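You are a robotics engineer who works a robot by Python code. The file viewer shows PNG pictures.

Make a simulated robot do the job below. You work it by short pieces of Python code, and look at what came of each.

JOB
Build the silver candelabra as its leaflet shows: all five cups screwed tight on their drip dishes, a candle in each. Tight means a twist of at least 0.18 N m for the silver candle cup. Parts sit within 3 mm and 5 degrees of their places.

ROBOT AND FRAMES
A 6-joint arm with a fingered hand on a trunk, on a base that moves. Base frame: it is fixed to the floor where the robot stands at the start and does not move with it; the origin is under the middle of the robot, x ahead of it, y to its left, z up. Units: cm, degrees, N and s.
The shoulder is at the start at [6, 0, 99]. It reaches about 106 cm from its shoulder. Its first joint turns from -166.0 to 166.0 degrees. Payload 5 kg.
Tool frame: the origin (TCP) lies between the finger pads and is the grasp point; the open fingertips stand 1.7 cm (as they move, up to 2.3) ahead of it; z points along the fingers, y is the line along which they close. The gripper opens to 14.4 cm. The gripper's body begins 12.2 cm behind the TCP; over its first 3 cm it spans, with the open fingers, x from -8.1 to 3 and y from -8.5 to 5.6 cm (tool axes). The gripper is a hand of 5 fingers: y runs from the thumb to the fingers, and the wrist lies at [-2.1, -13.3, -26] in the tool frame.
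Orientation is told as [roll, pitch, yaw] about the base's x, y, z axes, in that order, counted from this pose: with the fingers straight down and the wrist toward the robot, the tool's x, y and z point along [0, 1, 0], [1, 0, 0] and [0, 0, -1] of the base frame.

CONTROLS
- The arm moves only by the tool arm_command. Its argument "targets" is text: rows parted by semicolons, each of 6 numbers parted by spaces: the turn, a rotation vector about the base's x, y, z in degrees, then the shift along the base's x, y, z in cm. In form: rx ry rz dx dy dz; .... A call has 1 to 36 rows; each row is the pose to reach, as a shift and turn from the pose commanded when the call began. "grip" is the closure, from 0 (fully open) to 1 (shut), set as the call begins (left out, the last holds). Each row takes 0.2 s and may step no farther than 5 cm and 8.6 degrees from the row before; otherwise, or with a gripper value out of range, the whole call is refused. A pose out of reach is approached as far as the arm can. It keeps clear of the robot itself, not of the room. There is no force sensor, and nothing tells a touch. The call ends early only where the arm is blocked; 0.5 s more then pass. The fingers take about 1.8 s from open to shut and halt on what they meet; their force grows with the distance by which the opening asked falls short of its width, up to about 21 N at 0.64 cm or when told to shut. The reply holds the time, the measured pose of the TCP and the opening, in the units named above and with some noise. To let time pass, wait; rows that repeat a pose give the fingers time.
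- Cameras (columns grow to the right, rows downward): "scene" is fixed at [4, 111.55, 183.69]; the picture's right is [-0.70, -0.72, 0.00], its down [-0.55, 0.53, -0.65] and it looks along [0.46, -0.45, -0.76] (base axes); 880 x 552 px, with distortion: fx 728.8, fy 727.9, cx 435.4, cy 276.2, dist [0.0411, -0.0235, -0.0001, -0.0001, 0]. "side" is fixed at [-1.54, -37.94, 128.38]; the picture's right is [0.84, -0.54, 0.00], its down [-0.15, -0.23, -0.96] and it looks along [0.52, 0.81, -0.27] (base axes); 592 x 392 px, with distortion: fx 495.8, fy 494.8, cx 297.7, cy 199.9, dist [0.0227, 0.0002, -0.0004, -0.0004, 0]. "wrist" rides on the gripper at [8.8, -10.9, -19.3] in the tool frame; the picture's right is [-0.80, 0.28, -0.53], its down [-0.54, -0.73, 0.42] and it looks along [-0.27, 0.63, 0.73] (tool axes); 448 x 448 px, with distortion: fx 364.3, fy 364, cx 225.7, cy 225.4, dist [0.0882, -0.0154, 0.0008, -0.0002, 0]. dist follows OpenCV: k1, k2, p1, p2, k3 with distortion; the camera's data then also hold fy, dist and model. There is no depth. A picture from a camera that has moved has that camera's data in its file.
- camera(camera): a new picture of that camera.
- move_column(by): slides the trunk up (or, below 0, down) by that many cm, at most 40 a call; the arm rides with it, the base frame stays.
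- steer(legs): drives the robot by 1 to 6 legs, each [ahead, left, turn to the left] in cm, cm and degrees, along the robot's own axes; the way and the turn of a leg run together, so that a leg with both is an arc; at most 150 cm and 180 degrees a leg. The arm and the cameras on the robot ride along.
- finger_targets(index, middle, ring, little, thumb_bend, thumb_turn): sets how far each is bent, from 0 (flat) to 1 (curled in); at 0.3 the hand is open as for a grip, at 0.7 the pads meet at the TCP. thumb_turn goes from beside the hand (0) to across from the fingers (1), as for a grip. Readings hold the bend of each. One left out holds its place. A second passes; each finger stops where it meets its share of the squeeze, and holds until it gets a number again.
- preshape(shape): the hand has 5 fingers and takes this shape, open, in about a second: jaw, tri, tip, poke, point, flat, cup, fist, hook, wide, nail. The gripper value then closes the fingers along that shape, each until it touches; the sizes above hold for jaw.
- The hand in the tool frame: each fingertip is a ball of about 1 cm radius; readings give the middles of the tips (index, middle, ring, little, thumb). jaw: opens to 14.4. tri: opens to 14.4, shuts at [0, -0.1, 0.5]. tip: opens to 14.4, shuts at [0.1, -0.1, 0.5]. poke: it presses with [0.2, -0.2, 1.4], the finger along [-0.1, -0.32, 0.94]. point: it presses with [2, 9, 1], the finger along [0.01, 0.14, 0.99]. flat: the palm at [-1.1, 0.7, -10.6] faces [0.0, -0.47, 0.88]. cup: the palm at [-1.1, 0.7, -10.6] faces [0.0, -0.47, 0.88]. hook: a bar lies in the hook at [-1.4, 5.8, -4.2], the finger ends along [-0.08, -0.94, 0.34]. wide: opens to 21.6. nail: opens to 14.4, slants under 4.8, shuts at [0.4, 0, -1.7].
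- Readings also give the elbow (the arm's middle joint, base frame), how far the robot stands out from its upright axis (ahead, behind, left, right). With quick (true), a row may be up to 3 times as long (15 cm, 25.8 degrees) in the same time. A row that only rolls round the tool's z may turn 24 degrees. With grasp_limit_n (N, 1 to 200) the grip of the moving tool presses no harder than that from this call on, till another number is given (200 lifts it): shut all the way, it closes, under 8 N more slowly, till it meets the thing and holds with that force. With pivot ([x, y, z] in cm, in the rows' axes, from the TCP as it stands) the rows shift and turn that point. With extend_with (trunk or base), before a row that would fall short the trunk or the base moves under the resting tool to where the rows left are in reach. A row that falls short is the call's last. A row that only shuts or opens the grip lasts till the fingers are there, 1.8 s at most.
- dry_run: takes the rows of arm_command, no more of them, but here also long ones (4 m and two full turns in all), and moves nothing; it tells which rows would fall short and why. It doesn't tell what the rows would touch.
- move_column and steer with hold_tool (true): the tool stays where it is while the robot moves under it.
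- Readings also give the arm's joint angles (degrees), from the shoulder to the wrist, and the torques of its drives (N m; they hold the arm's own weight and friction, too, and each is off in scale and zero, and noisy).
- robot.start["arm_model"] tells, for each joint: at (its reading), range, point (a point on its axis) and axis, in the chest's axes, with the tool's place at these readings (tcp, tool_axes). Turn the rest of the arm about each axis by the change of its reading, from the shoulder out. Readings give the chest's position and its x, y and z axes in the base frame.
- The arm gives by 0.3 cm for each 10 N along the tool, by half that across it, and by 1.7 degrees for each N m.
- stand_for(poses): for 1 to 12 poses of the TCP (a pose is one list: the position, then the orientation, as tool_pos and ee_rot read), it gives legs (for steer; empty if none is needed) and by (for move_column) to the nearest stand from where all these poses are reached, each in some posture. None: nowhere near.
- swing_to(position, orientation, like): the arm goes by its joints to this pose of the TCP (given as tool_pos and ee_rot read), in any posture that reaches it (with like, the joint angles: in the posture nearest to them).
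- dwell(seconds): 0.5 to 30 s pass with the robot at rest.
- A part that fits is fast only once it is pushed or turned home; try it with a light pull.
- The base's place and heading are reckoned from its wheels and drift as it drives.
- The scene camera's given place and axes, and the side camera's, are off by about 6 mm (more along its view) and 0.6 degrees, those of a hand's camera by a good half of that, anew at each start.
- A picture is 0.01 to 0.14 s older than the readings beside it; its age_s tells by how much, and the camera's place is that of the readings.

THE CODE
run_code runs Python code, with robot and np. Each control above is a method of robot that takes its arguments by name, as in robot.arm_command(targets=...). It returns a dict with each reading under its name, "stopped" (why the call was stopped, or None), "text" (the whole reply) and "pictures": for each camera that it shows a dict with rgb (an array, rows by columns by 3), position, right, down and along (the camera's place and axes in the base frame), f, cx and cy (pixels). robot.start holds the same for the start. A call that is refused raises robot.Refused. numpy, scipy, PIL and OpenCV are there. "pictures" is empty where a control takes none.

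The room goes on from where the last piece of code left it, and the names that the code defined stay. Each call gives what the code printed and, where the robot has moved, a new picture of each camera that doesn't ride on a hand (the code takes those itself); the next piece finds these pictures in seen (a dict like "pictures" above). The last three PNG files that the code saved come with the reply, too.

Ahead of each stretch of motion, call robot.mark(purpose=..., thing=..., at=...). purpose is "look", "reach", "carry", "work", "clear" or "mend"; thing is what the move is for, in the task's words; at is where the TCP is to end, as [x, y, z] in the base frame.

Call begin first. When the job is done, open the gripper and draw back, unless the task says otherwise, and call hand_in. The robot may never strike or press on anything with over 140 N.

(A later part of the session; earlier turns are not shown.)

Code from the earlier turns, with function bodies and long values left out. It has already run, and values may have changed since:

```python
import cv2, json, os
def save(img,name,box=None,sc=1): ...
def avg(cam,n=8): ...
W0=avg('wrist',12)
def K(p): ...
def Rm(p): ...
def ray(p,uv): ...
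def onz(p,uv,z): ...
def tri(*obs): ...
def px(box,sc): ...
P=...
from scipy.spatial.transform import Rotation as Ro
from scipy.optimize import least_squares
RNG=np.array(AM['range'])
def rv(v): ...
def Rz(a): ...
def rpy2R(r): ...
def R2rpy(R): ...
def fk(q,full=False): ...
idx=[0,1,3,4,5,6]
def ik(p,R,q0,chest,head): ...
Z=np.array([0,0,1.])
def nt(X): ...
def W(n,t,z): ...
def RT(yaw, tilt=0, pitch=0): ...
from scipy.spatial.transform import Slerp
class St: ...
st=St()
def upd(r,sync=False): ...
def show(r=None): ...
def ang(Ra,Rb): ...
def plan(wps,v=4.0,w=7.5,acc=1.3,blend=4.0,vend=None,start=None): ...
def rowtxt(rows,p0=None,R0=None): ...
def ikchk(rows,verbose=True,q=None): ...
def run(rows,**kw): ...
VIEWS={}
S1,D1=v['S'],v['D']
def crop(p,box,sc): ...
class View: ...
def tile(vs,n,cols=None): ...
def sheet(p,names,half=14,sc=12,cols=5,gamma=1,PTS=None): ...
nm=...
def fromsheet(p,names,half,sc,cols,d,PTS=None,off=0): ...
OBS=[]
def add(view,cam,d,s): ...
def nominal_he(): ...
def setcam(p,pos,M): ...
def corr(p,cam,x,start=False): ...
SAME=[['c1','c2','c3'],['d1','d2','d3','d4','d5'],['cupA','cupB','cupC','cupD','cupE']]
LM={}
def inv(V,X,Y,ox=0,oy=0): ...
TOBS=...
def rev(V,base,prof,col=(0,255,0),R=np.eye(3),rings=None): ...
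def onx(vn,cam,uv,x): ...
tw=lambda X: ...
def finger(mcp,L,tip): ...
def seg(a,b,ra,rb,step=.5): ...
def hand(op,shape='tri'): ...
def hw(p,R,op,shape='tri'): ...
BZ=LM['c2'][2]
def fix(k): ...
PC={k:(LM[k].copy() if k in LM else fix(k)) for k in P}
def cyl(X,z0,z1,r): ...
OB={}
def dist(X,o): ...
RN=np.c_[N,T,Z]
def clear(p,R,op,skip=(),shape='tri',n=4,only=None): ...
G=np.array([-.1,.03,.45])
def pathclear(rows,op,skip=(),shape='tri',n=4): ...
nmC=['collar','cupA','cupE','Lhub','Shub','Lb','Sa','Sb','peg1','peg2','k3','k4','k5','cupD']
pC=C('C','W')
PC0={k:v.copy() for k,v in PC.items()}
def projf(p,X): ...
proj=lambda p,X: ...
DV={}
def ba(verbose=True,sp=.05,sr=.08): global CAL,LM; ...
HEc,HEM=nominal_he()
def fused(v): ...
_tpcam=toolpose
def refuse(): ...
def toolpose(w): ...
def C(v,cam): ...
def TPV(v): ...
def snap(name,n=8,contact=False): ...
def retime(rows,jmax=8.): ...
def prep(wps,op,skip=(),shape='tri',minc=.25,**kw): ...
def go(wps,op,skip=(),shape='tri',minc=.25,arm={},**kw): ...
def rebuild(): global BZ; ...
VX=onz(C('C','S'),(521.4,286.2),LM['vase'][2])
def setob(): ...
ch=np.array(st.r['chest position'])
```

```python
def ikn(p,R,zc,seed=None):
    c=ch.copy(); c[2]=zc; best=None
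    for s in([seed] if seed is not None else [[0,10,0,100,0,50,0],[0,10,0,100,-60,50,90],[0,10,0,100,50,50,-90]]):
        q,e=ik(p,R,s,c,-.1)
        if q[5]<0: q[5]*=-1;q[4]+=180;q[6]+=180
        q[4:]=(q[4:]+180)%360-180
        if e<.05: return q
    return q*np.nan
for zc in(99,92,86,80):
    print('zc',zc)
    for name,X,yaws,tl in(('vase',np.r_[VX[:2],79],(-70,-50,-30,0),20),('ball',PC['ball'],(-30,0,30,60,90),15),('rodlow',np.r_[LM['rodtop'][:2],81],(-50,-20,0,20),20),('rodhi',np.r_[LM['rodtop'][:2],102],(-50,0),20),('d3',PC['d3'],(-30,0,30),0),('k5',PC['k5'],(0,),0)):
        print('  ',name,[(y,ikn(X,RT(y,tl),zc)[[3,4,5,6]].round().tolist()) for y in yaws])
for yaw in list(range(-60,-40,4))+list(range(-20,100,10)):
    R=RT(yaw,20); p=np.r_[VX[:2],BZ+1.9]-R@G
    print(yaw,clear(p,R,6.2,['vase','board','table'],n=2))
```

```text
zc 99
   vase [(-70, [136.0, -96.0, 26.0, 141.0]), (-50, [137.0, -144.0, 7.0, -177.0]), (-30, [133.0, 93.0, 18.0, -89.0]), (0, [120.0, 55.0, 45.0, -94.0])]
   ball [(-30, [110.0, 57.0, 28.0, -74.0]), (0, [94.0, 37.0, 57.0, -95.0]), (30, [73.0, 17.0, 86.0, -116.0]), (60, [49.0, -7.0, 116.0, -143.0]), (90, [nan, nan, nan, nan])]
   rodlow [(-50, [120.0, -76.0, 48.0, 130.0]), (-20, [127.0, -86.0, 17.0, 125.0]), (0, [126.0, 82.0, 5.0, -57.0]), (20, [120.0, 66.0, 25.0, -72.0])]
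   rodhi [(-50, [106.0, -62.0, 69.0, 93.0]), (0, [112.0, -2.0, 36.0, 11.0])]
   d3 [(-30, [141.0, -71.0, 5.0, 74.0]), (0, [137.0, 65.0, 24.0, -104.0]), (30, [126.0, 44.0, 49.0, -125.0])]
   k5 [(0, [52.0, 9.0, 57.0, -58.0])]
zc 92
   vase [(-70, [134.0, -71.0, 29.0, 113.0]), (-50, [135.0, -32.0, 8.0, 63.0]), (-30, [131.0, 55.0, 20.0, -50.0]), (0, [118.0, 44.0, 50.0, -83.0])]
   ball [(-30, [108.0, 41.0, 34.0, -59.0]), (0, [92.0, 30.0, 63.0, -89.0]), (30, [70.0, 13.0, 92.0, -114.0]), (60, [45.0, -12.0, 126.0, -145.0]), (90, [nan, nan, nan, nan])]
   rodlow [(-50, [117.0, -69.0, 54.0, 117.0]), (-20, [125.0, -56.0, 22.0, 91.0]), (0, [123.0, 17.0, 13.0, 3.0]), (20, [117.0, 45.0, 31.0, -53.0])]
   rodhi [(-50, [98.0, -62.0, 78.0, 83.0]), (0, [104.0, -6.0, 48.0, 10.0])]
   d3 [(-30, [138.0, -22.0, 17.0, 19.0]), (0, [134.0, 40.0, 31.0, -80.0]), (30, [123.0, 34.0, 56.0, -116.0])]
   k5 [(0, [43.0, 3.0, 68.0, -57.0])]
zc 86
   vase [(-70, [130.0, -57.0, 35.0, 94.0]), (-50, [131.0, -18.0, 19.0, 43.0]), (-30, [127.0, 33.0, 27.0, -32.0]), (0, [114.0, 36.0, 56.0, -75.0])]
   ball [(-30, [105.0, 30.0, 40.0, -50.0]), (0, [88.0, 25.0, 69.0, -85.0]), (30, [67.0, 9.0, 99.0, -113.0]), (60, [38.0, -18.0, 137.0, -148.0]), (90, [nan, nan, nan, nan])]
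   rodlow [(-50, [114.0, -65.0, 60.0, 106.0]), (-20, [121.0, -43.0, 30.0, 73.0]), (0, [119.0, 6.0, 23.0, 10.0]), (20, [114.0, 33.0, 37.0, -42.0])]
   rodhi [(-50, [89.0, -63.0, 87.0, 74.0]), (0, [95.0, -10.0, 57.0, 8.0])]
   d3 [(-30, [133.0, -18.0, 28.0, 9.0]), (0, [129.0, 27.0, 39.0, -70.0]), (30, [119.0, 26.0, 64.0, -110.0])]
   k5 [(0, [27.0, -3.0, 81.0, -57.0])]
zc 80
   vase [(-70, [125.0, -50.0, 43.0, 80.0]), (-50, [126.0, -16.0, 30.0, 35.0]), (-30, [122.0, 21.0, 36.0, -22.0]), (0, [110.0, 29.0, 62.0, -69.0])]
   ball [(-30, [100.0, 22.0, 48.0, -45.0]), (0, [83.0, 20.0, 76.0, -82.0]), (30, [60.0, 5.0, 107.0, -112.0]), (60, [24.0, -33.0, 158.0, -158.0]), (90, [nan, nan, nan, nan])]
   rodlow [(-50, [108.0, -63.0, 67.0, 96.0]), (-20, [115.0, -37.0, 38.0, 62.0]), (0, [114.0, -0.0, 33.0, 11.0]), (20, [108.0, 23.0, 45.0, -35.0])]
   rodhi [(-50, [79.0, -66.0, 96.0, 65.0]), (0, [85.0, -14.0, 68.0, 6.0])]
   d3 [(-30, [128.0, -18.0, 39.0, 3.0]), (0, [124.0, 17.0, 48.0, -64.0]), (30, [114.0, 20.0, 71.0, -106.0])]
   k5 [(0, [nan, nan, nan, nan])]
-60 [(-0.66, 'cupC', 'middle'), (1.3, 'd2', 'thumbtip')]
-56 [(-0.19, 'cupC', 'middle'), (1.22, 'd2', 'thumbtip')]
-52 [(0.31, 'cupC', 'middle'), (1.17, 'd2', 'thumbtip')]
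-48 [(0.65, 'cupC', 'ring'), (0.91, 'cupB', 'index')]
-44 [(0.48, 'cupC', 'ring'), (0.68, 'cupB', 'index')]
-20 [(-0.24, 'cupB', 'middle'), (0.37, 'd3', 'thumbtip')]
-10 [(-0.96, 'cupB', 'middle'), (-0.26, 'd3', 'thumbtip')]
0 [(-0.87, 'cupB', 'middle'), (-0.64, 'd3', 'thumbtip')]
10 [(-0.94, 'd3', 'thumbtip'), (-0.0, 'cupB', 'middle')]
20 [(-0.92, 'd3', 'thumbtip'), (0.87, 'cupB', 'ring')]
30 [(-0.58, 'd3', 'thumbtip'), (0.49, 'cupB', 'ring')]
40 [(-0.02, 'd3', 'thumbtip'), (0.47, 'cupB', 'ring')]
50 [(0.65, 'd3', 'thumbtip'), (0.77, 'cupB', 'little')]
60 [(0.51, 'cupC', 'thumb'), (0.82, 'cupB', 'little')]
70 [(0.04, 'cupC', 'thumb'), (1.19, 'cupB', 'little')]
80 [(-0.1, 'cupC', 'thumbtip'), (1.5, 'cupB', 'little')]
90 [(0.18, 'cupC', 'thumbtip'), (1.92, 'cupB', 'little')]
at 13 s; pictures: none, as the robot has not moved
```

```python
def gfor(op): return float(np.clip((14.19-op)/14.0,0,1))
Rg=RT(-48,20); cg=np.r_[VX[:2],BZ+1.95]; pg=cg-Rg@G
robot.mark(purpose='mend',thing='silver vase piece of the stem',at=list(pg))
r=robot.move_column(by=-16,hold_tool=True); upd(r); show(); print(r['chest position'])
ch=np.array(st.r['chest position'])
if np.linalg.norm(st.p-st.pc)>.25: print('resync'); upd(r,True)
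go([(pg+6*Z,Rg),(pg+3.5*Z,Rg,1.5)],6.0,arm=dict(grip=gfor(6.0)),v=3,blend=1.5)
v=snap('E')
X=VX.copy(); X[2]=BZ; prof=[(0,1.1),(1.6,2.4),(4.29,1.2),(4.29,.37)]
V=rev(View(C('E','W'),(100,150,350,400),4),X,prof)
for k in LM: V.dots(LM[k])
tile([V,rev(View(C('E','S'),center=X,half=40,sc=7),X,prof)],'a.png')
```

```text
t 16.4 stopped None ntz [68.23 26.77 85.19] err [ 0.02 -0.01 -0.06] rot err [ 0.   0.  -0.2] open 6.5 bend [0.52, 0.52, 0.95, 0.96, 0.52, 1.0]
  tips [[1.19, 4.2, 0.51], [-1.4, 4.24, 0.5], [-3.53, -1.1, -7.92], [-5.15, -1.24, -8.77], [-0.03, -4.43, 0.31]]
  q [-15.8, -10.7, 0.0, 121.3, -52.3, 45.9, 87.5] tau [0.59, -14.46, -0.02, -19.71, -1.57, -1.18, 0.22]
[-4.81, 40.17, 83.3]
rows 10 qmin [-15.8  -14.13   0.   121.3  -52.3   30.41  28.22] qmax [  1.3  -10.7    0.   125.32 -11.63  45.9   87.5 ] maxstep 8.2 err 0.01
  clear [(1.96, 'vase', 'middletip', 9), (2.1, 'cupC', 'middle', 9), (2.61, 'cupB', 'indextip', 9), (3.2, 'd2', 'thumbtip', 9)]
  OK
t 18.8 stopped None ntz [64.71 21.87 82.76] err [ 0.06  0.03 -0.13] rot err [ 0.07 -0.07  0.  ] open 5.81 bend [0.53, 0.53, 0.95, 0.96, 0.54, 1.0]
  tips [[1.2, 4.03, 0.64], [-1.37, 4.03, 0.61], [-3.53, -1.1, -7.92], [-5.19, -1.23, -8.93], [0.05, -4.14, 0.38]]
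  q [1.6, -12.4, 0.0, 125.0, -10.4, 30.2, 27.5] tau [1.04, -14.86, -0.1, -20.61, -0.1, -1.75, 0.16]
at 19 s; pictures: scene, side, a.png
```

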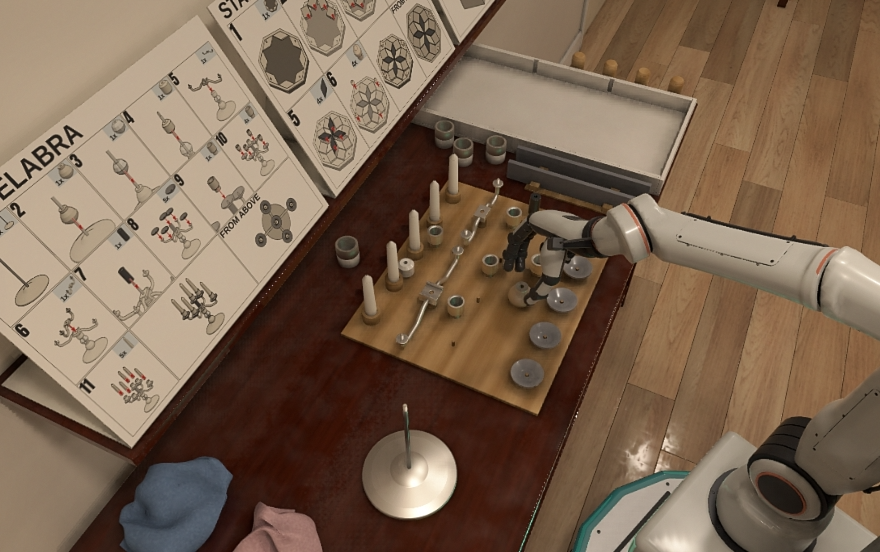

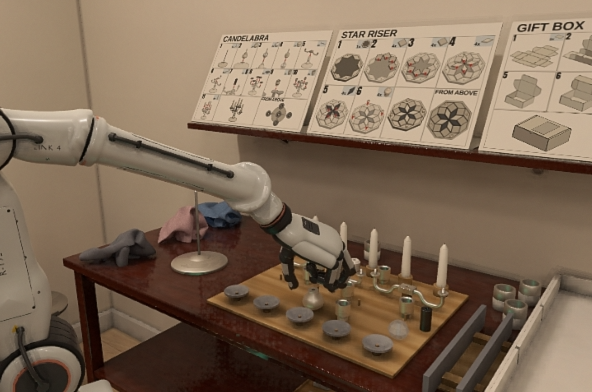

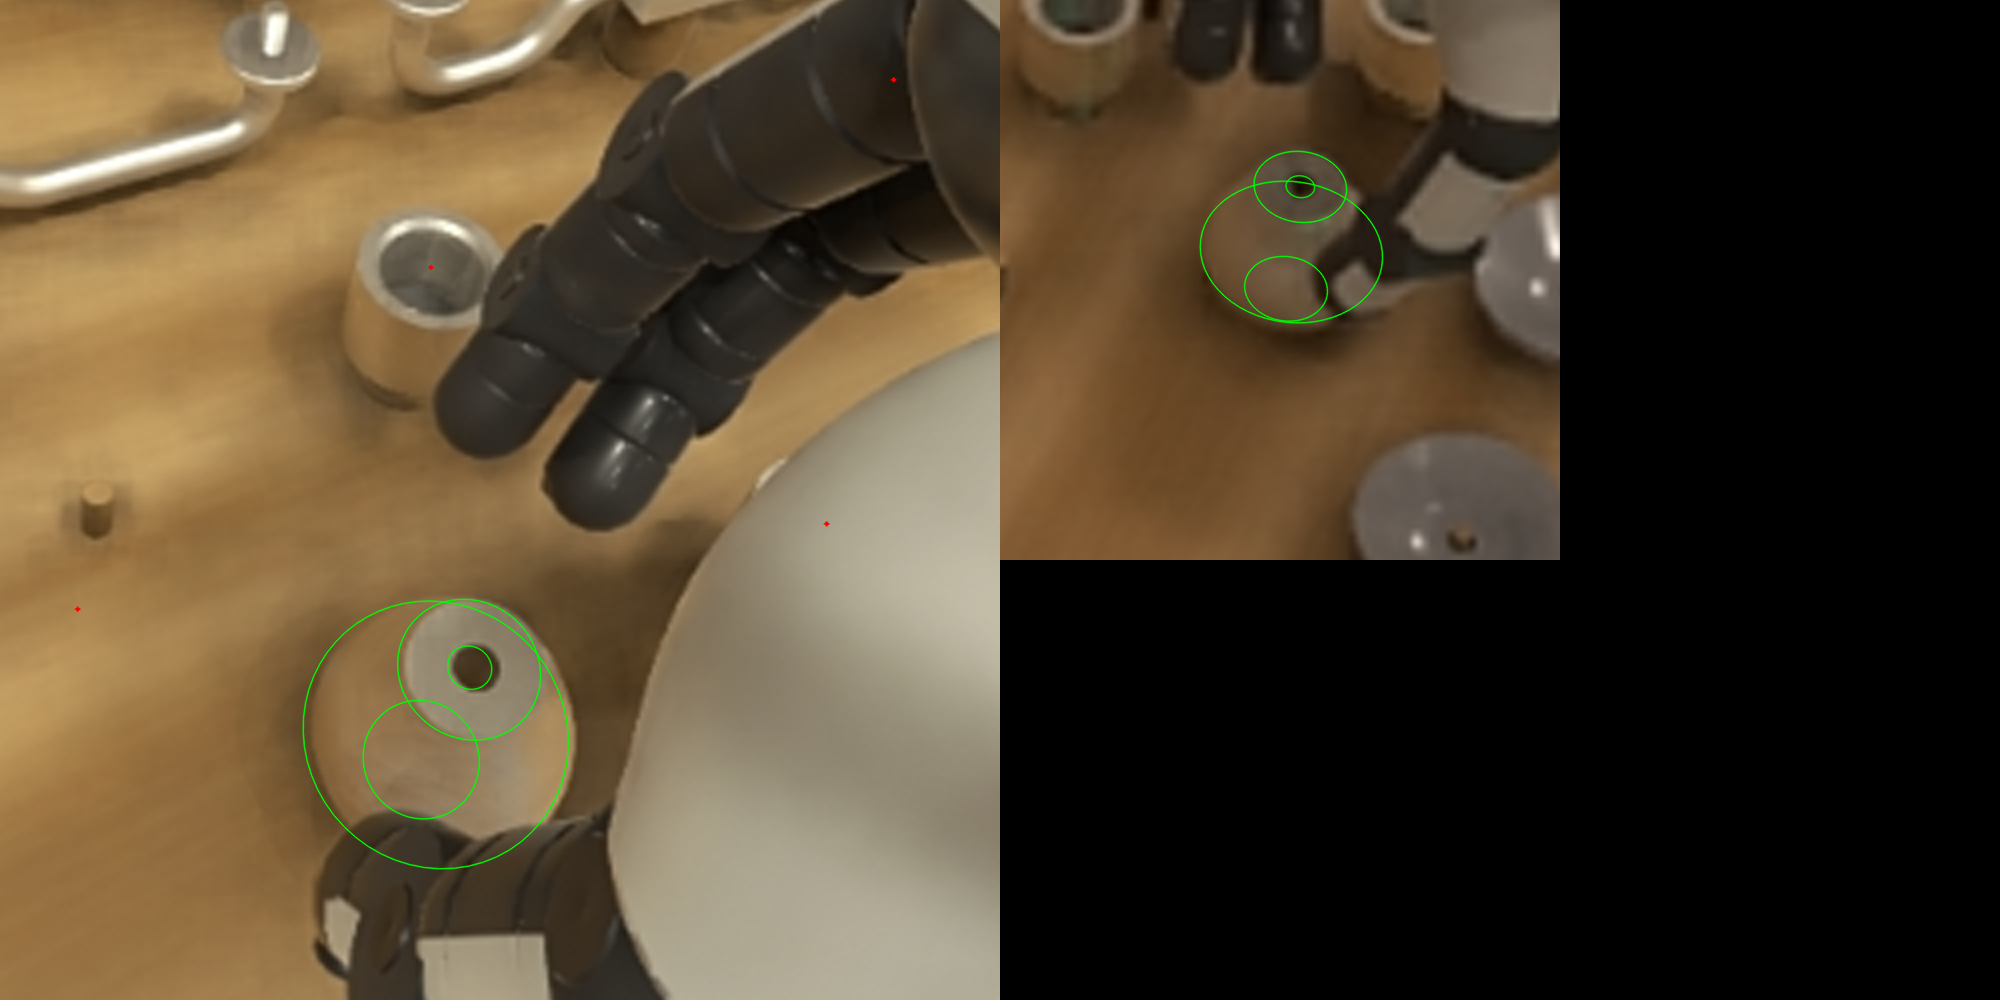

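```python
pg=pg+np.array([0,0,.1])-.05*(Rg[:,0]*[1,1,0])
robot.mark(purpose='reach',thing='silver vase piece of the stem',at=list(pg))
go([(pg,Rg)],5.9,skip=['vase'],v=1.5)
def grip(g,lim=None,n=1):
    kw=dict(grip=g)
    if lim is not None: kw['grasp_limit_n']=lim
    r=robot.arm_command(targets='; '.join(['0 0 0 0 0 0']*n),**kw); upd(r); show(); return r
grip(1.0,12)
v=snap('F',contact=True)
V=rev(View(C('F','W'),(140,220,310,390),6),X,prof)
tile([V,rev(View(C('F','S'),center=X,half=40,sc=7),X,prof)],'a.png')
print(st.r['text'])
```

```text
rows 4 qmin [  1.28 -12.6    0.   125.   -11.52  24.38  27.5 ] qmax [  1.6  -10.91   0.   128.52 -10.4   30.2   31.16] maxstep 2.0 err 0.01
  clear [(0.64, 'board', 'middletip', 3), (0.75, 'cupC', 'middle', 3), (1.03, 'cupB', 'index', 3), (1.24, 'table', 'middletip', 3)]
  OK
t 19.9 stopped None ntz [64.58 21.77 79.53] err [-0.04 -0.04  0.04] rot err [ 0.21 -0.08 -0.  ] open 5.81 bend [0.53, 0.53, 0.95, 0.96, 0.54, 1.0]
  tips [[1.2, 4.03, 0.64], [-1.37, 4.03, 0.61], [-3.53, -1.1, -7.92], [-5.19, -1.23, -8.93], [0.05, -4.14, 0.38]]
  q [2.0, -10.6, 0.0, 128.2, -8.9, 24.4, 29.0] tau [0.11, -15.44, -0.05, -19.65, -0.16, -1.9, 0.26]
t 21.2 stopped None ntz [64.58 21.82 79.58] err [-0.03  0.01  0.09] rot err [ 0.14 -0.01  0.1 ] open 3.39 bend [0.62, 0.6, 0.97, 0.98, 0.59, 1.0]
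  tips [[1.21, 2.39, 0.66], [-1.3, 2.77, 0.64], [-3.53, -1.06, -8.22], [-5.09, -1.02, -9.16], [0.11, -3.25, 0.45]]
  q [1.9, -10.6, 0.0, 128.1, -9.0, 24.4, 29.1] tau [0.76, -14.63, 0.03, -19.32, -0.04, -1.63, 0.16]
time: 21.2
tool_pos: [53.45, 42.31, 79.58]
ee_rot: [20.1, 0.1, -28.2]
opening: 3.39
shape: tri
bend: [0.62, 0.6, 0.97, 0.98, 0.59, 1.0]
fingertips: [[1.21, 2.39, 0.66], [-1.3, 2.77, 0.64], [-3.53, -1.06, -8.22], [-5.09, -1.02, -9.16], [0.11, -3.25, 0.45]]
joint angles: [1.9, -10.6, 0.0, 128.1, -9.0, 24.4, 29.1]
joint torques: [0.76, -14.63, 0.03, -19.32, -0.04, -1.63, 0.16]
elbow: [-1.88, 39.89, 118.87]
joints allow a turn about the tool's z of: [210.0, 0.0]
trunk travel left (down, up): [-23.9, 35.1]
robot x, y, heading: [-4.88, 40.39, -0.1]
stands out: [65.0, 31.9, 31.9, 31.9]
chest position: [-4.81, 40.15, 83.3]
chest axes: [[1.0, -0.0026, -0.0004], [0.0026, 1.0, -0.0004], [0.0004, 0.0004, 1.0]]
at 21 s; pictures: scene, side
```

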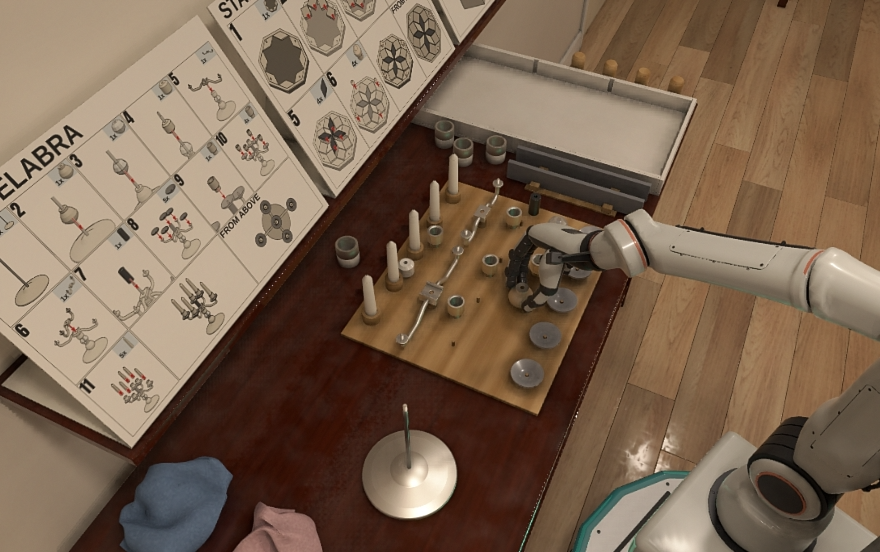

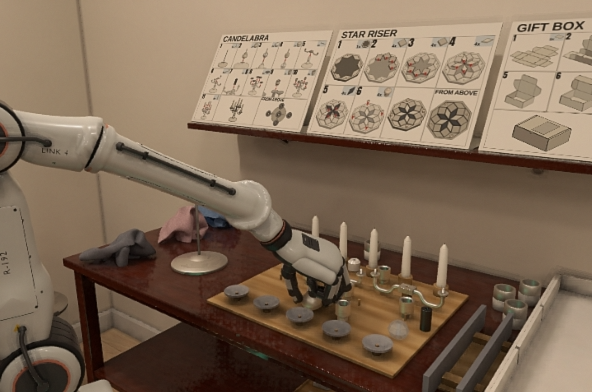

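```python
print(os.listdir('.'))
X=VX.copy(); X[2]=BZ
tile([rev(View(C('F','W'),(140,220,310,390),6),X,prof),rev(View(C('F','S'),center=X,half=40,sc=7),X,prof)],'f1.png')
```

```text
['now.json', '.link', '.new', 'a.png', '.mark', 'c.png', '.shown', 'printed.txt', 'pics', 'b.png']
at 21 s; pictures: none, as the robot has not moved
```

View /workdir/runs/start0/f1.png

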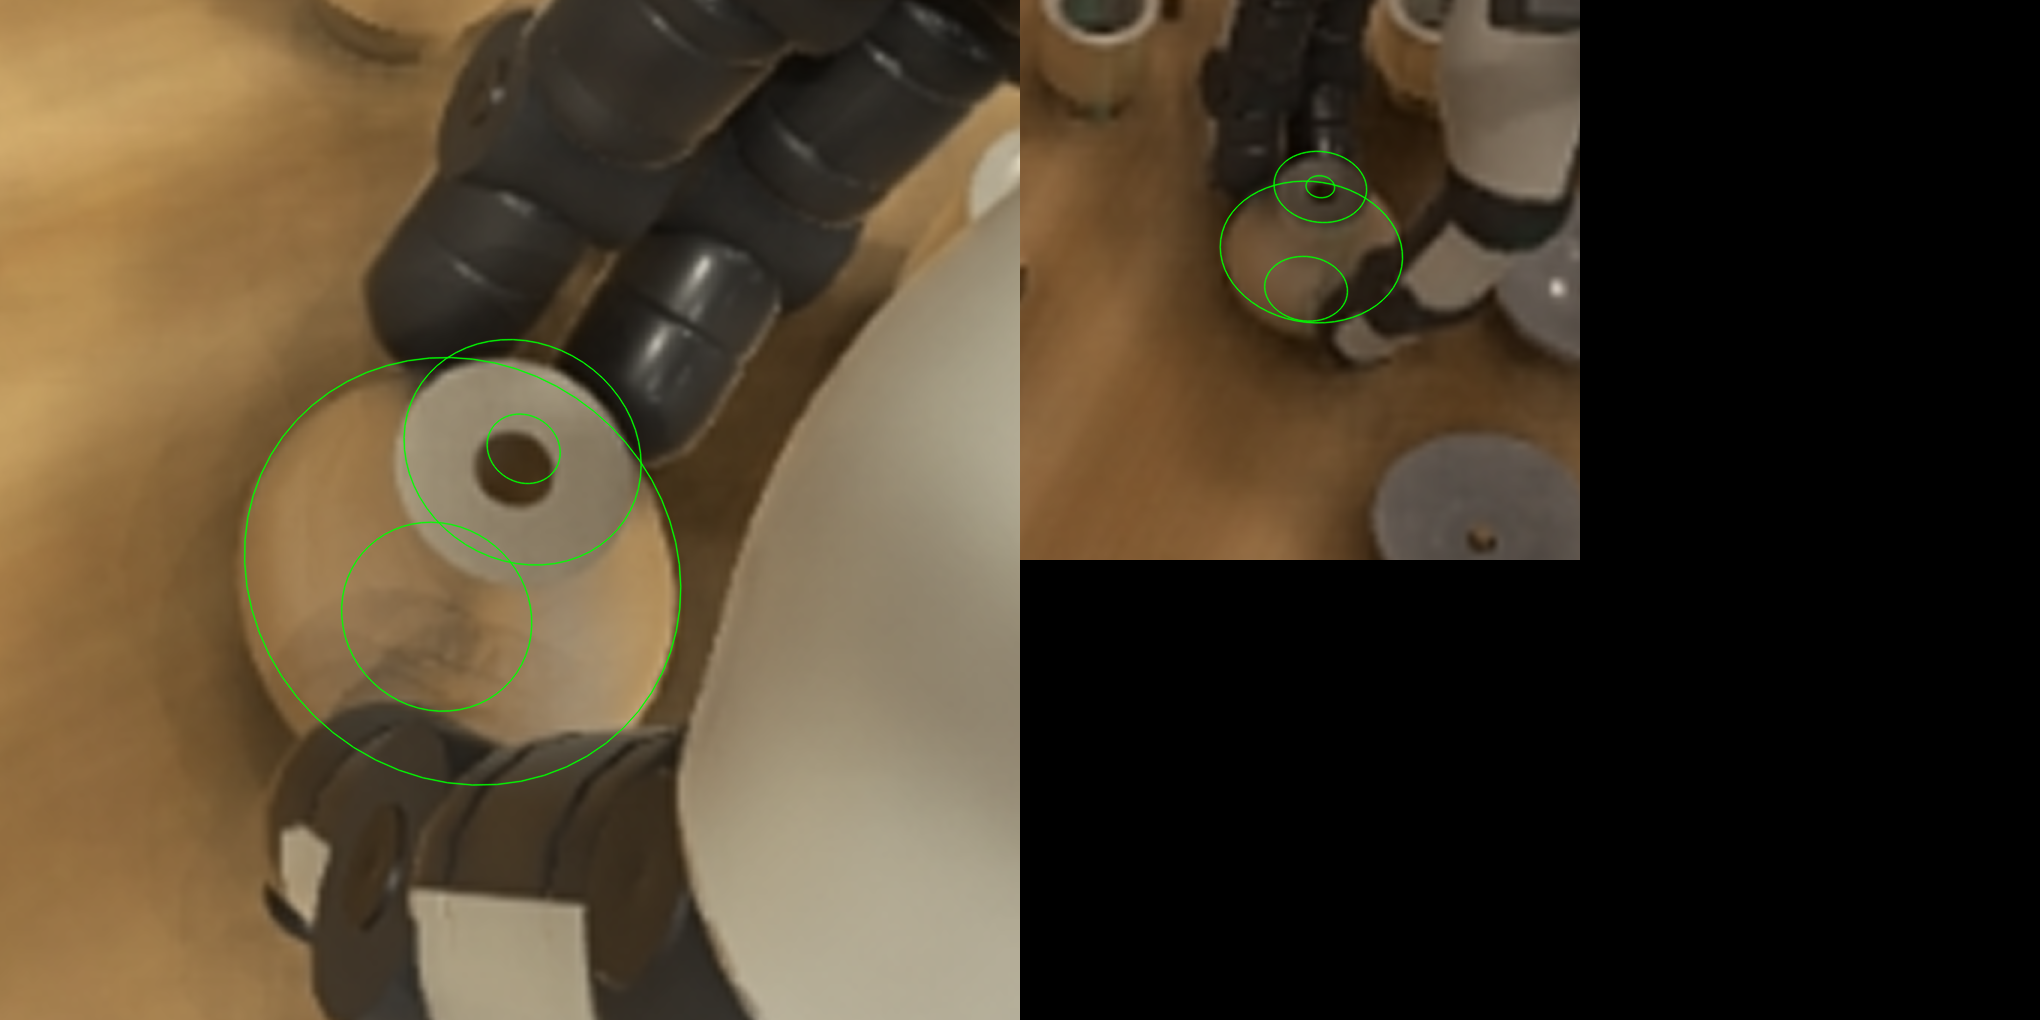

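```python
ROD=LM['rodtop'].copy()
robot.mark(purpose='carry',thing='silver vase piece of the stem',at=list(ROD+[0,0,3.5]))
del OB['vase']
go([(pg+7*Z,Rg)],4.0,v=3,acc=1.0)
v=snap('G')
tile([View(C('F','W'),(160,240,280,360),6),View(C('G','W'),(160,240,280,360),6)],'a.png')
c=st.p
tile([View(C('G','S'),center=c,half=30,sc=12),View(C('G','D'),center=c,half=30,sc=12)],'b.png')
```

```text
rows 5 qmin [  1.33 -14.49   0.   121.56 -12.65  24.4   26.33] qmax [  1.9  -10.6    0.   128.1   -9.    36.63  30.62] maxstep 4.1 err 0.01
  clear [(0.83, 'cupC', 'middle', 0), (1.34, 'board', 'middletip', 0), (1.7, 'cupB', 'index', 0), (1.94, 'table', 'middletip', 0)]
  OK
t 22.7 stopped None ntz [64.65 21.57 86.49] err [ 0.03 -0.23  0.  ] rot err [ 0.07 -0.07  0.1 ] open 1.33 bend [0.67, 0.67, 0.95, 0.96, 0.65, 1.0]
  tips [[1.26, 1.48, 0.63], [-1.3, 1.56, 0.59], [-3.52, -0.96, -7.92], [-5.13, -1.06, -8.81], [-0.02, -1.84, 0.41]]
  q [2.0, -14.0, 0.0, 121.2, -11.2, 36.5, 24.8] tau [1.01, -13.63, -0.23, -20.43, -0.02, -1.89, 0.18]
at 23 s; pictures: scene, side, a.png, b.png
```

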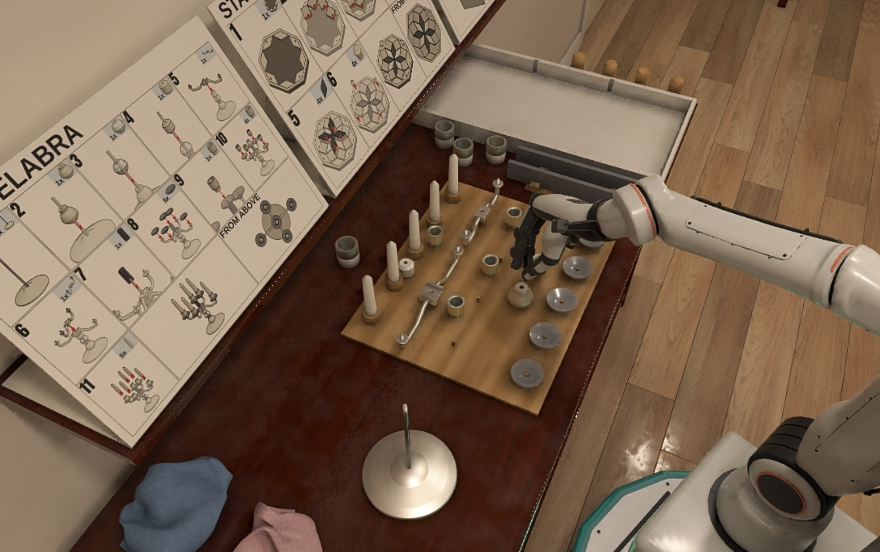

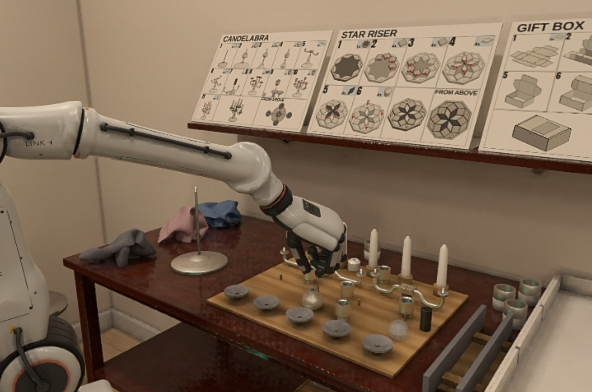

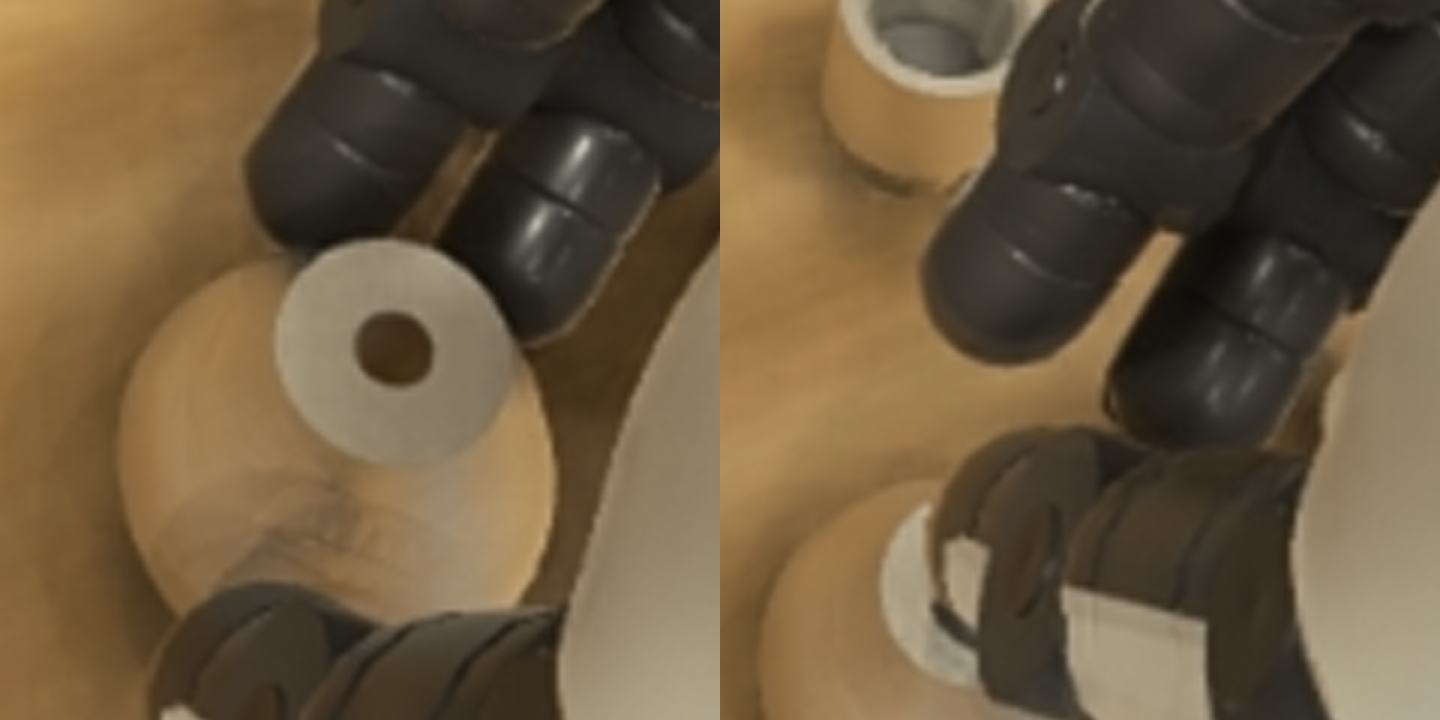

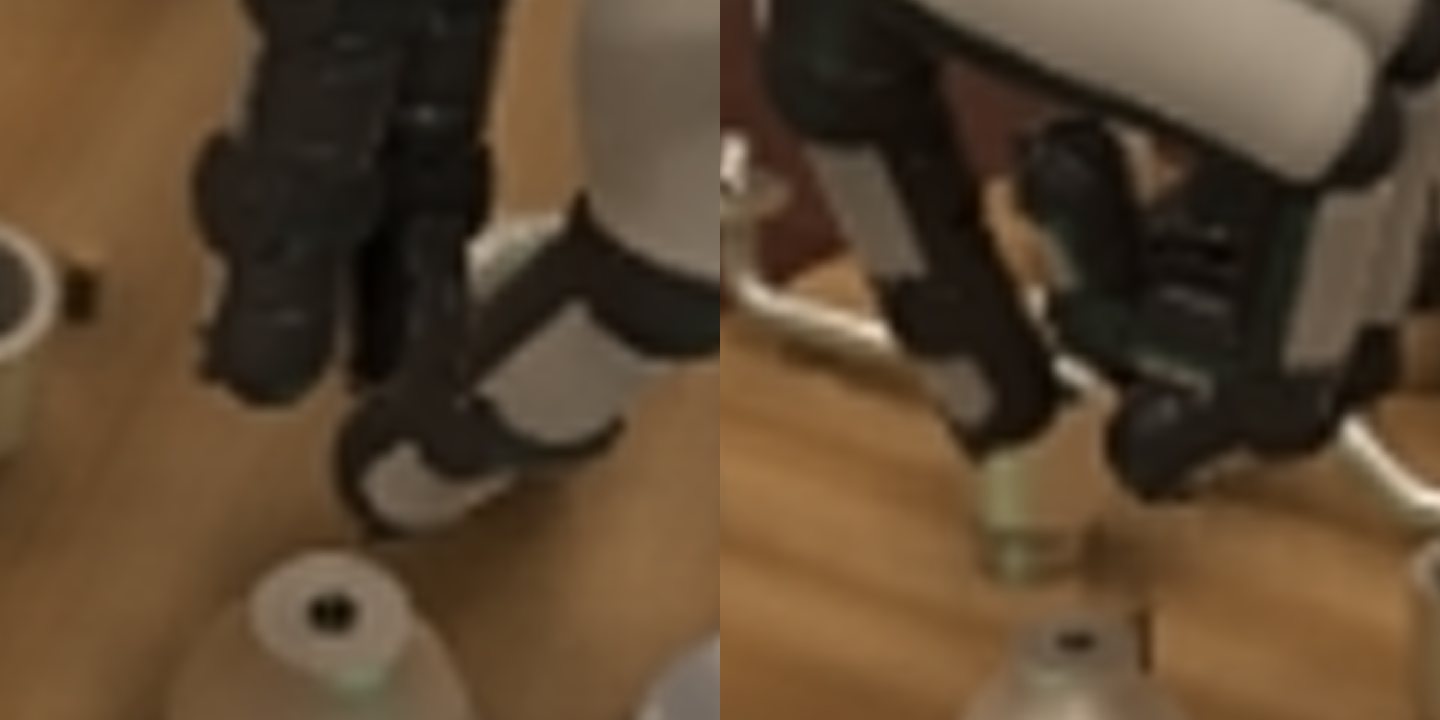

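```python
Vs=View(C('G','S'),center=st.p,half=30,sc=12); Vd=View(C('G','D'),center=st.p,half=30,sc=12)
us=inv(Vs,333,611); ud=inv(Vd,1075,641,720)
X,e=tri((C('G','S'),us),(C('G','D'),ud)); print(nt(X),e, nt(onz(C('G','S'),us,LM['vase'][2])))
VX=onz(C('G','S'),us,LM['vase'][2])
OB['vase']=[cyl(VX,BZ,BZ+2.6,2.4),cyl(VX,BZ,BZ+4.35,1.3)]
pg=np.r_[VX[:2],BZ+2.08]-np.r_[(Rg@np.array([-.05,-.1,.55]))[:2],0]
print(nt(pg),clear(pg,Rg,6.0))
robot.mark(purpose='mend',thing='silver vase piece of the stem',at=list(pg))
go([(pg+4*Z,Rg,1.0),(pg,Rg,1.2)],6.0,minc=-.1,arm=dict(grip=gfor(6.1)),blend=1)
grip(1.0,21)
v=snap('H',contact=True)
X=VX.copy(); X[2]=BZ
tile([rev(View(C('H','W'),(140,220,310,390),5),X,prof),rev(View(C('H','S'),center=X,half=40,sc=7),X,prof)],'a.png')
```

```text
[64.71 21.93 81.28] [array([-0., -0.]), array([-0.,  0.])] [64.71 21.92 81.26]
[64.67 21.75 79.06] [(0.21, 'board', 'middletip'), (0.37, 'cupC', 'ring'), (0.62, 'vase', 'thumbtip'), (0.81, 'table', 'middletip')]
rows 8 qmin [  1.34 -14.2    0.   121.2  -12.42  23.6   24.8 ] qmax [  2.   -10.5    0.   128.78 -10.71  36.5   31.39] maxstep 1.9 err 0.01
  clear [(0.21, 'board', 'middletip', 7), (0.37, 'cupC', 'ring', 7), (0.62, 'vase', 'thumbtip', 6), (0.81, 'table', 'middletip', 7)]
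  OK
t 25.0 stopped None ntz [64.82 21.71 79.15] err [ 0.15 -0.04  0.09] rot err [ 0.07 -0.07  0.1 ] open 6.01 bend [0.53, 0.53, 0.95, 0.96, 0.54, 1.0]
  tips [[1.16, 4.01, 0.53], [-1.19, 4.03, 0.48], [-3.52, -0.96, -7.92], [-5.13, -1.06, -8.81], [-0.03, -4.13, 0.47]]
  q [1.9, -10.1, 0.0, 128.4, -8.9, 23.4, 29.5] tau [0.27, -15.08, -0.05, -19.19, -0.16, -1.79, 0.23]
t 26.5 stopped None ntz [64.78 21.72 79.13] err [ 0.11 -0.03  0.07] rot err [ 0.14 -0.01 -0.  ] open 4.06 bend [0.61, 0.6, 0.96, 0.97, 0.57, 1.0]
  tips [[1.31, 2.71, 0.49], [-1.25, 2.81, 0.5], [-3.63, -0.98, -8.09], [-5.2, -1.11, -8.97], [0.01, -3.34, 0.46]]
  q [1.9, -10.1, 0.0, 128.5, -9.0, 23.5, 29.7] tau [0.41, -15.32, -0.2, -19.6, -0.12, -1.99, 0.23]
at 27 s; pictures: scene, side, a.png
```

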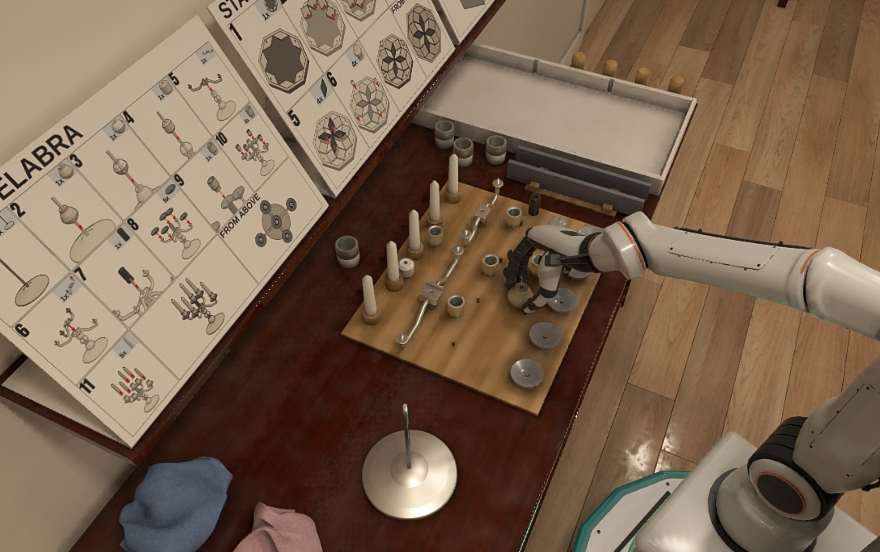

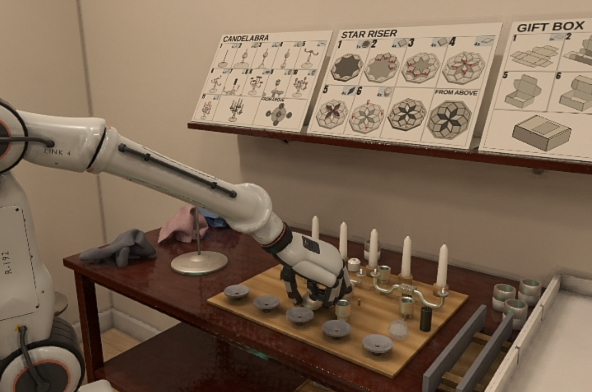

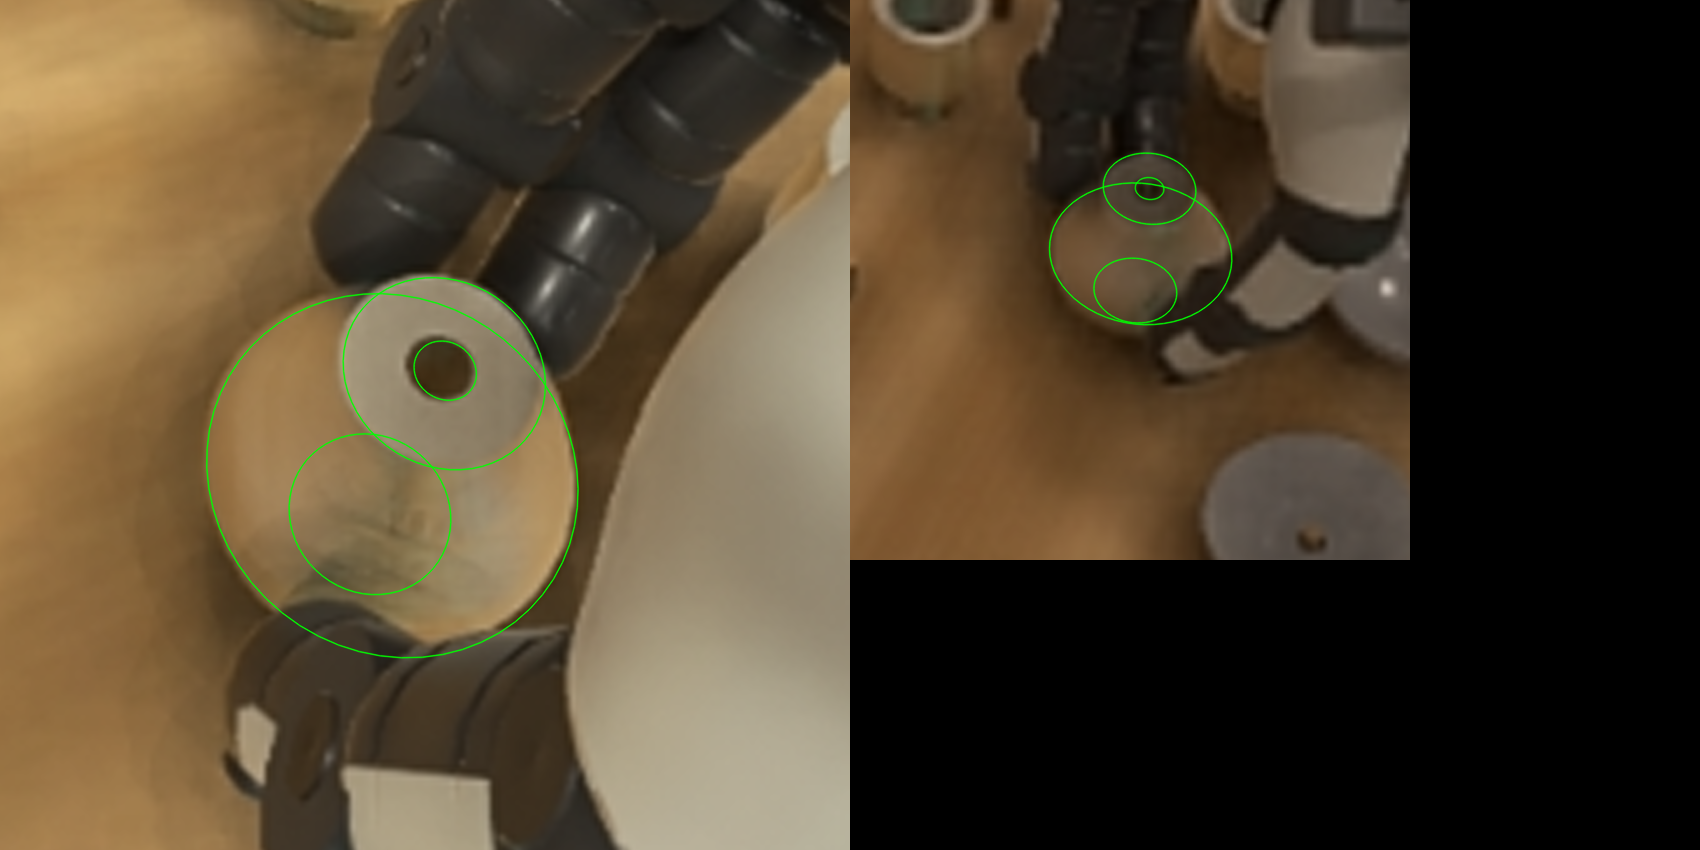

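```python
robot.mark(purpose='carry',thing='silver vase piece of the stem',at=list(ROD+[0,0,3.5]))
del OB['vase']
go([(pg+3*Z,Rg)],4.0,v=1.2,acc=.5,minc=0)
v=snap('I')
tile([View(C('H','W'),(160,240,280,360),6),View(C('I','W'),(160,240,280,360),6)],'a.png')
c=st.p
tile([View(C('I','S'),center=c,half=30,sc=12),View(C('I','D'),center=c,half=30,sc=12)],'b.png')
```

```text
rows 5 qmin [  1.39 -12.38   0.   126.05 -11.3   23.5   29.13] qmax [  1.9  -10.1    0.   128.5   -9.    28.93  31.12] maxstep 1.8 err 0.01
  clear [(0.56, 'cupC', 'middle', 0), (0.57, 'board', 'middletip', 0), (1.17, 'table', 'middletip', 0), (1.57, 'cupB', 'index', 0)]
  OK
t 27.9 stopped None ntz [64.7  21.72 82.1 ] err [ 0.03 -0.03  0.04] rot err [ 0.14 -0.01 -0.  ] open 3.74 bend [0.62, 0.61, 1.0, 1.0, 0.58, 1.0]
  tips [[1.13, 2.48, 0.5], [-1.28, 2.68, 0.53], [-3.61, -0.65, -9.28], [-5.14, -0.72, -10.05], [0.01, -3.24, 0.34]]
  q [1.9, -12.0, 0.0, 125.7, -9.9, 28.9, 27.7] tau [0.21, -15.43, -0.08, -20.76, -0.09, -2.02, 0.29]
at 28 s; pictures: scene, side, a.png, b.png
```

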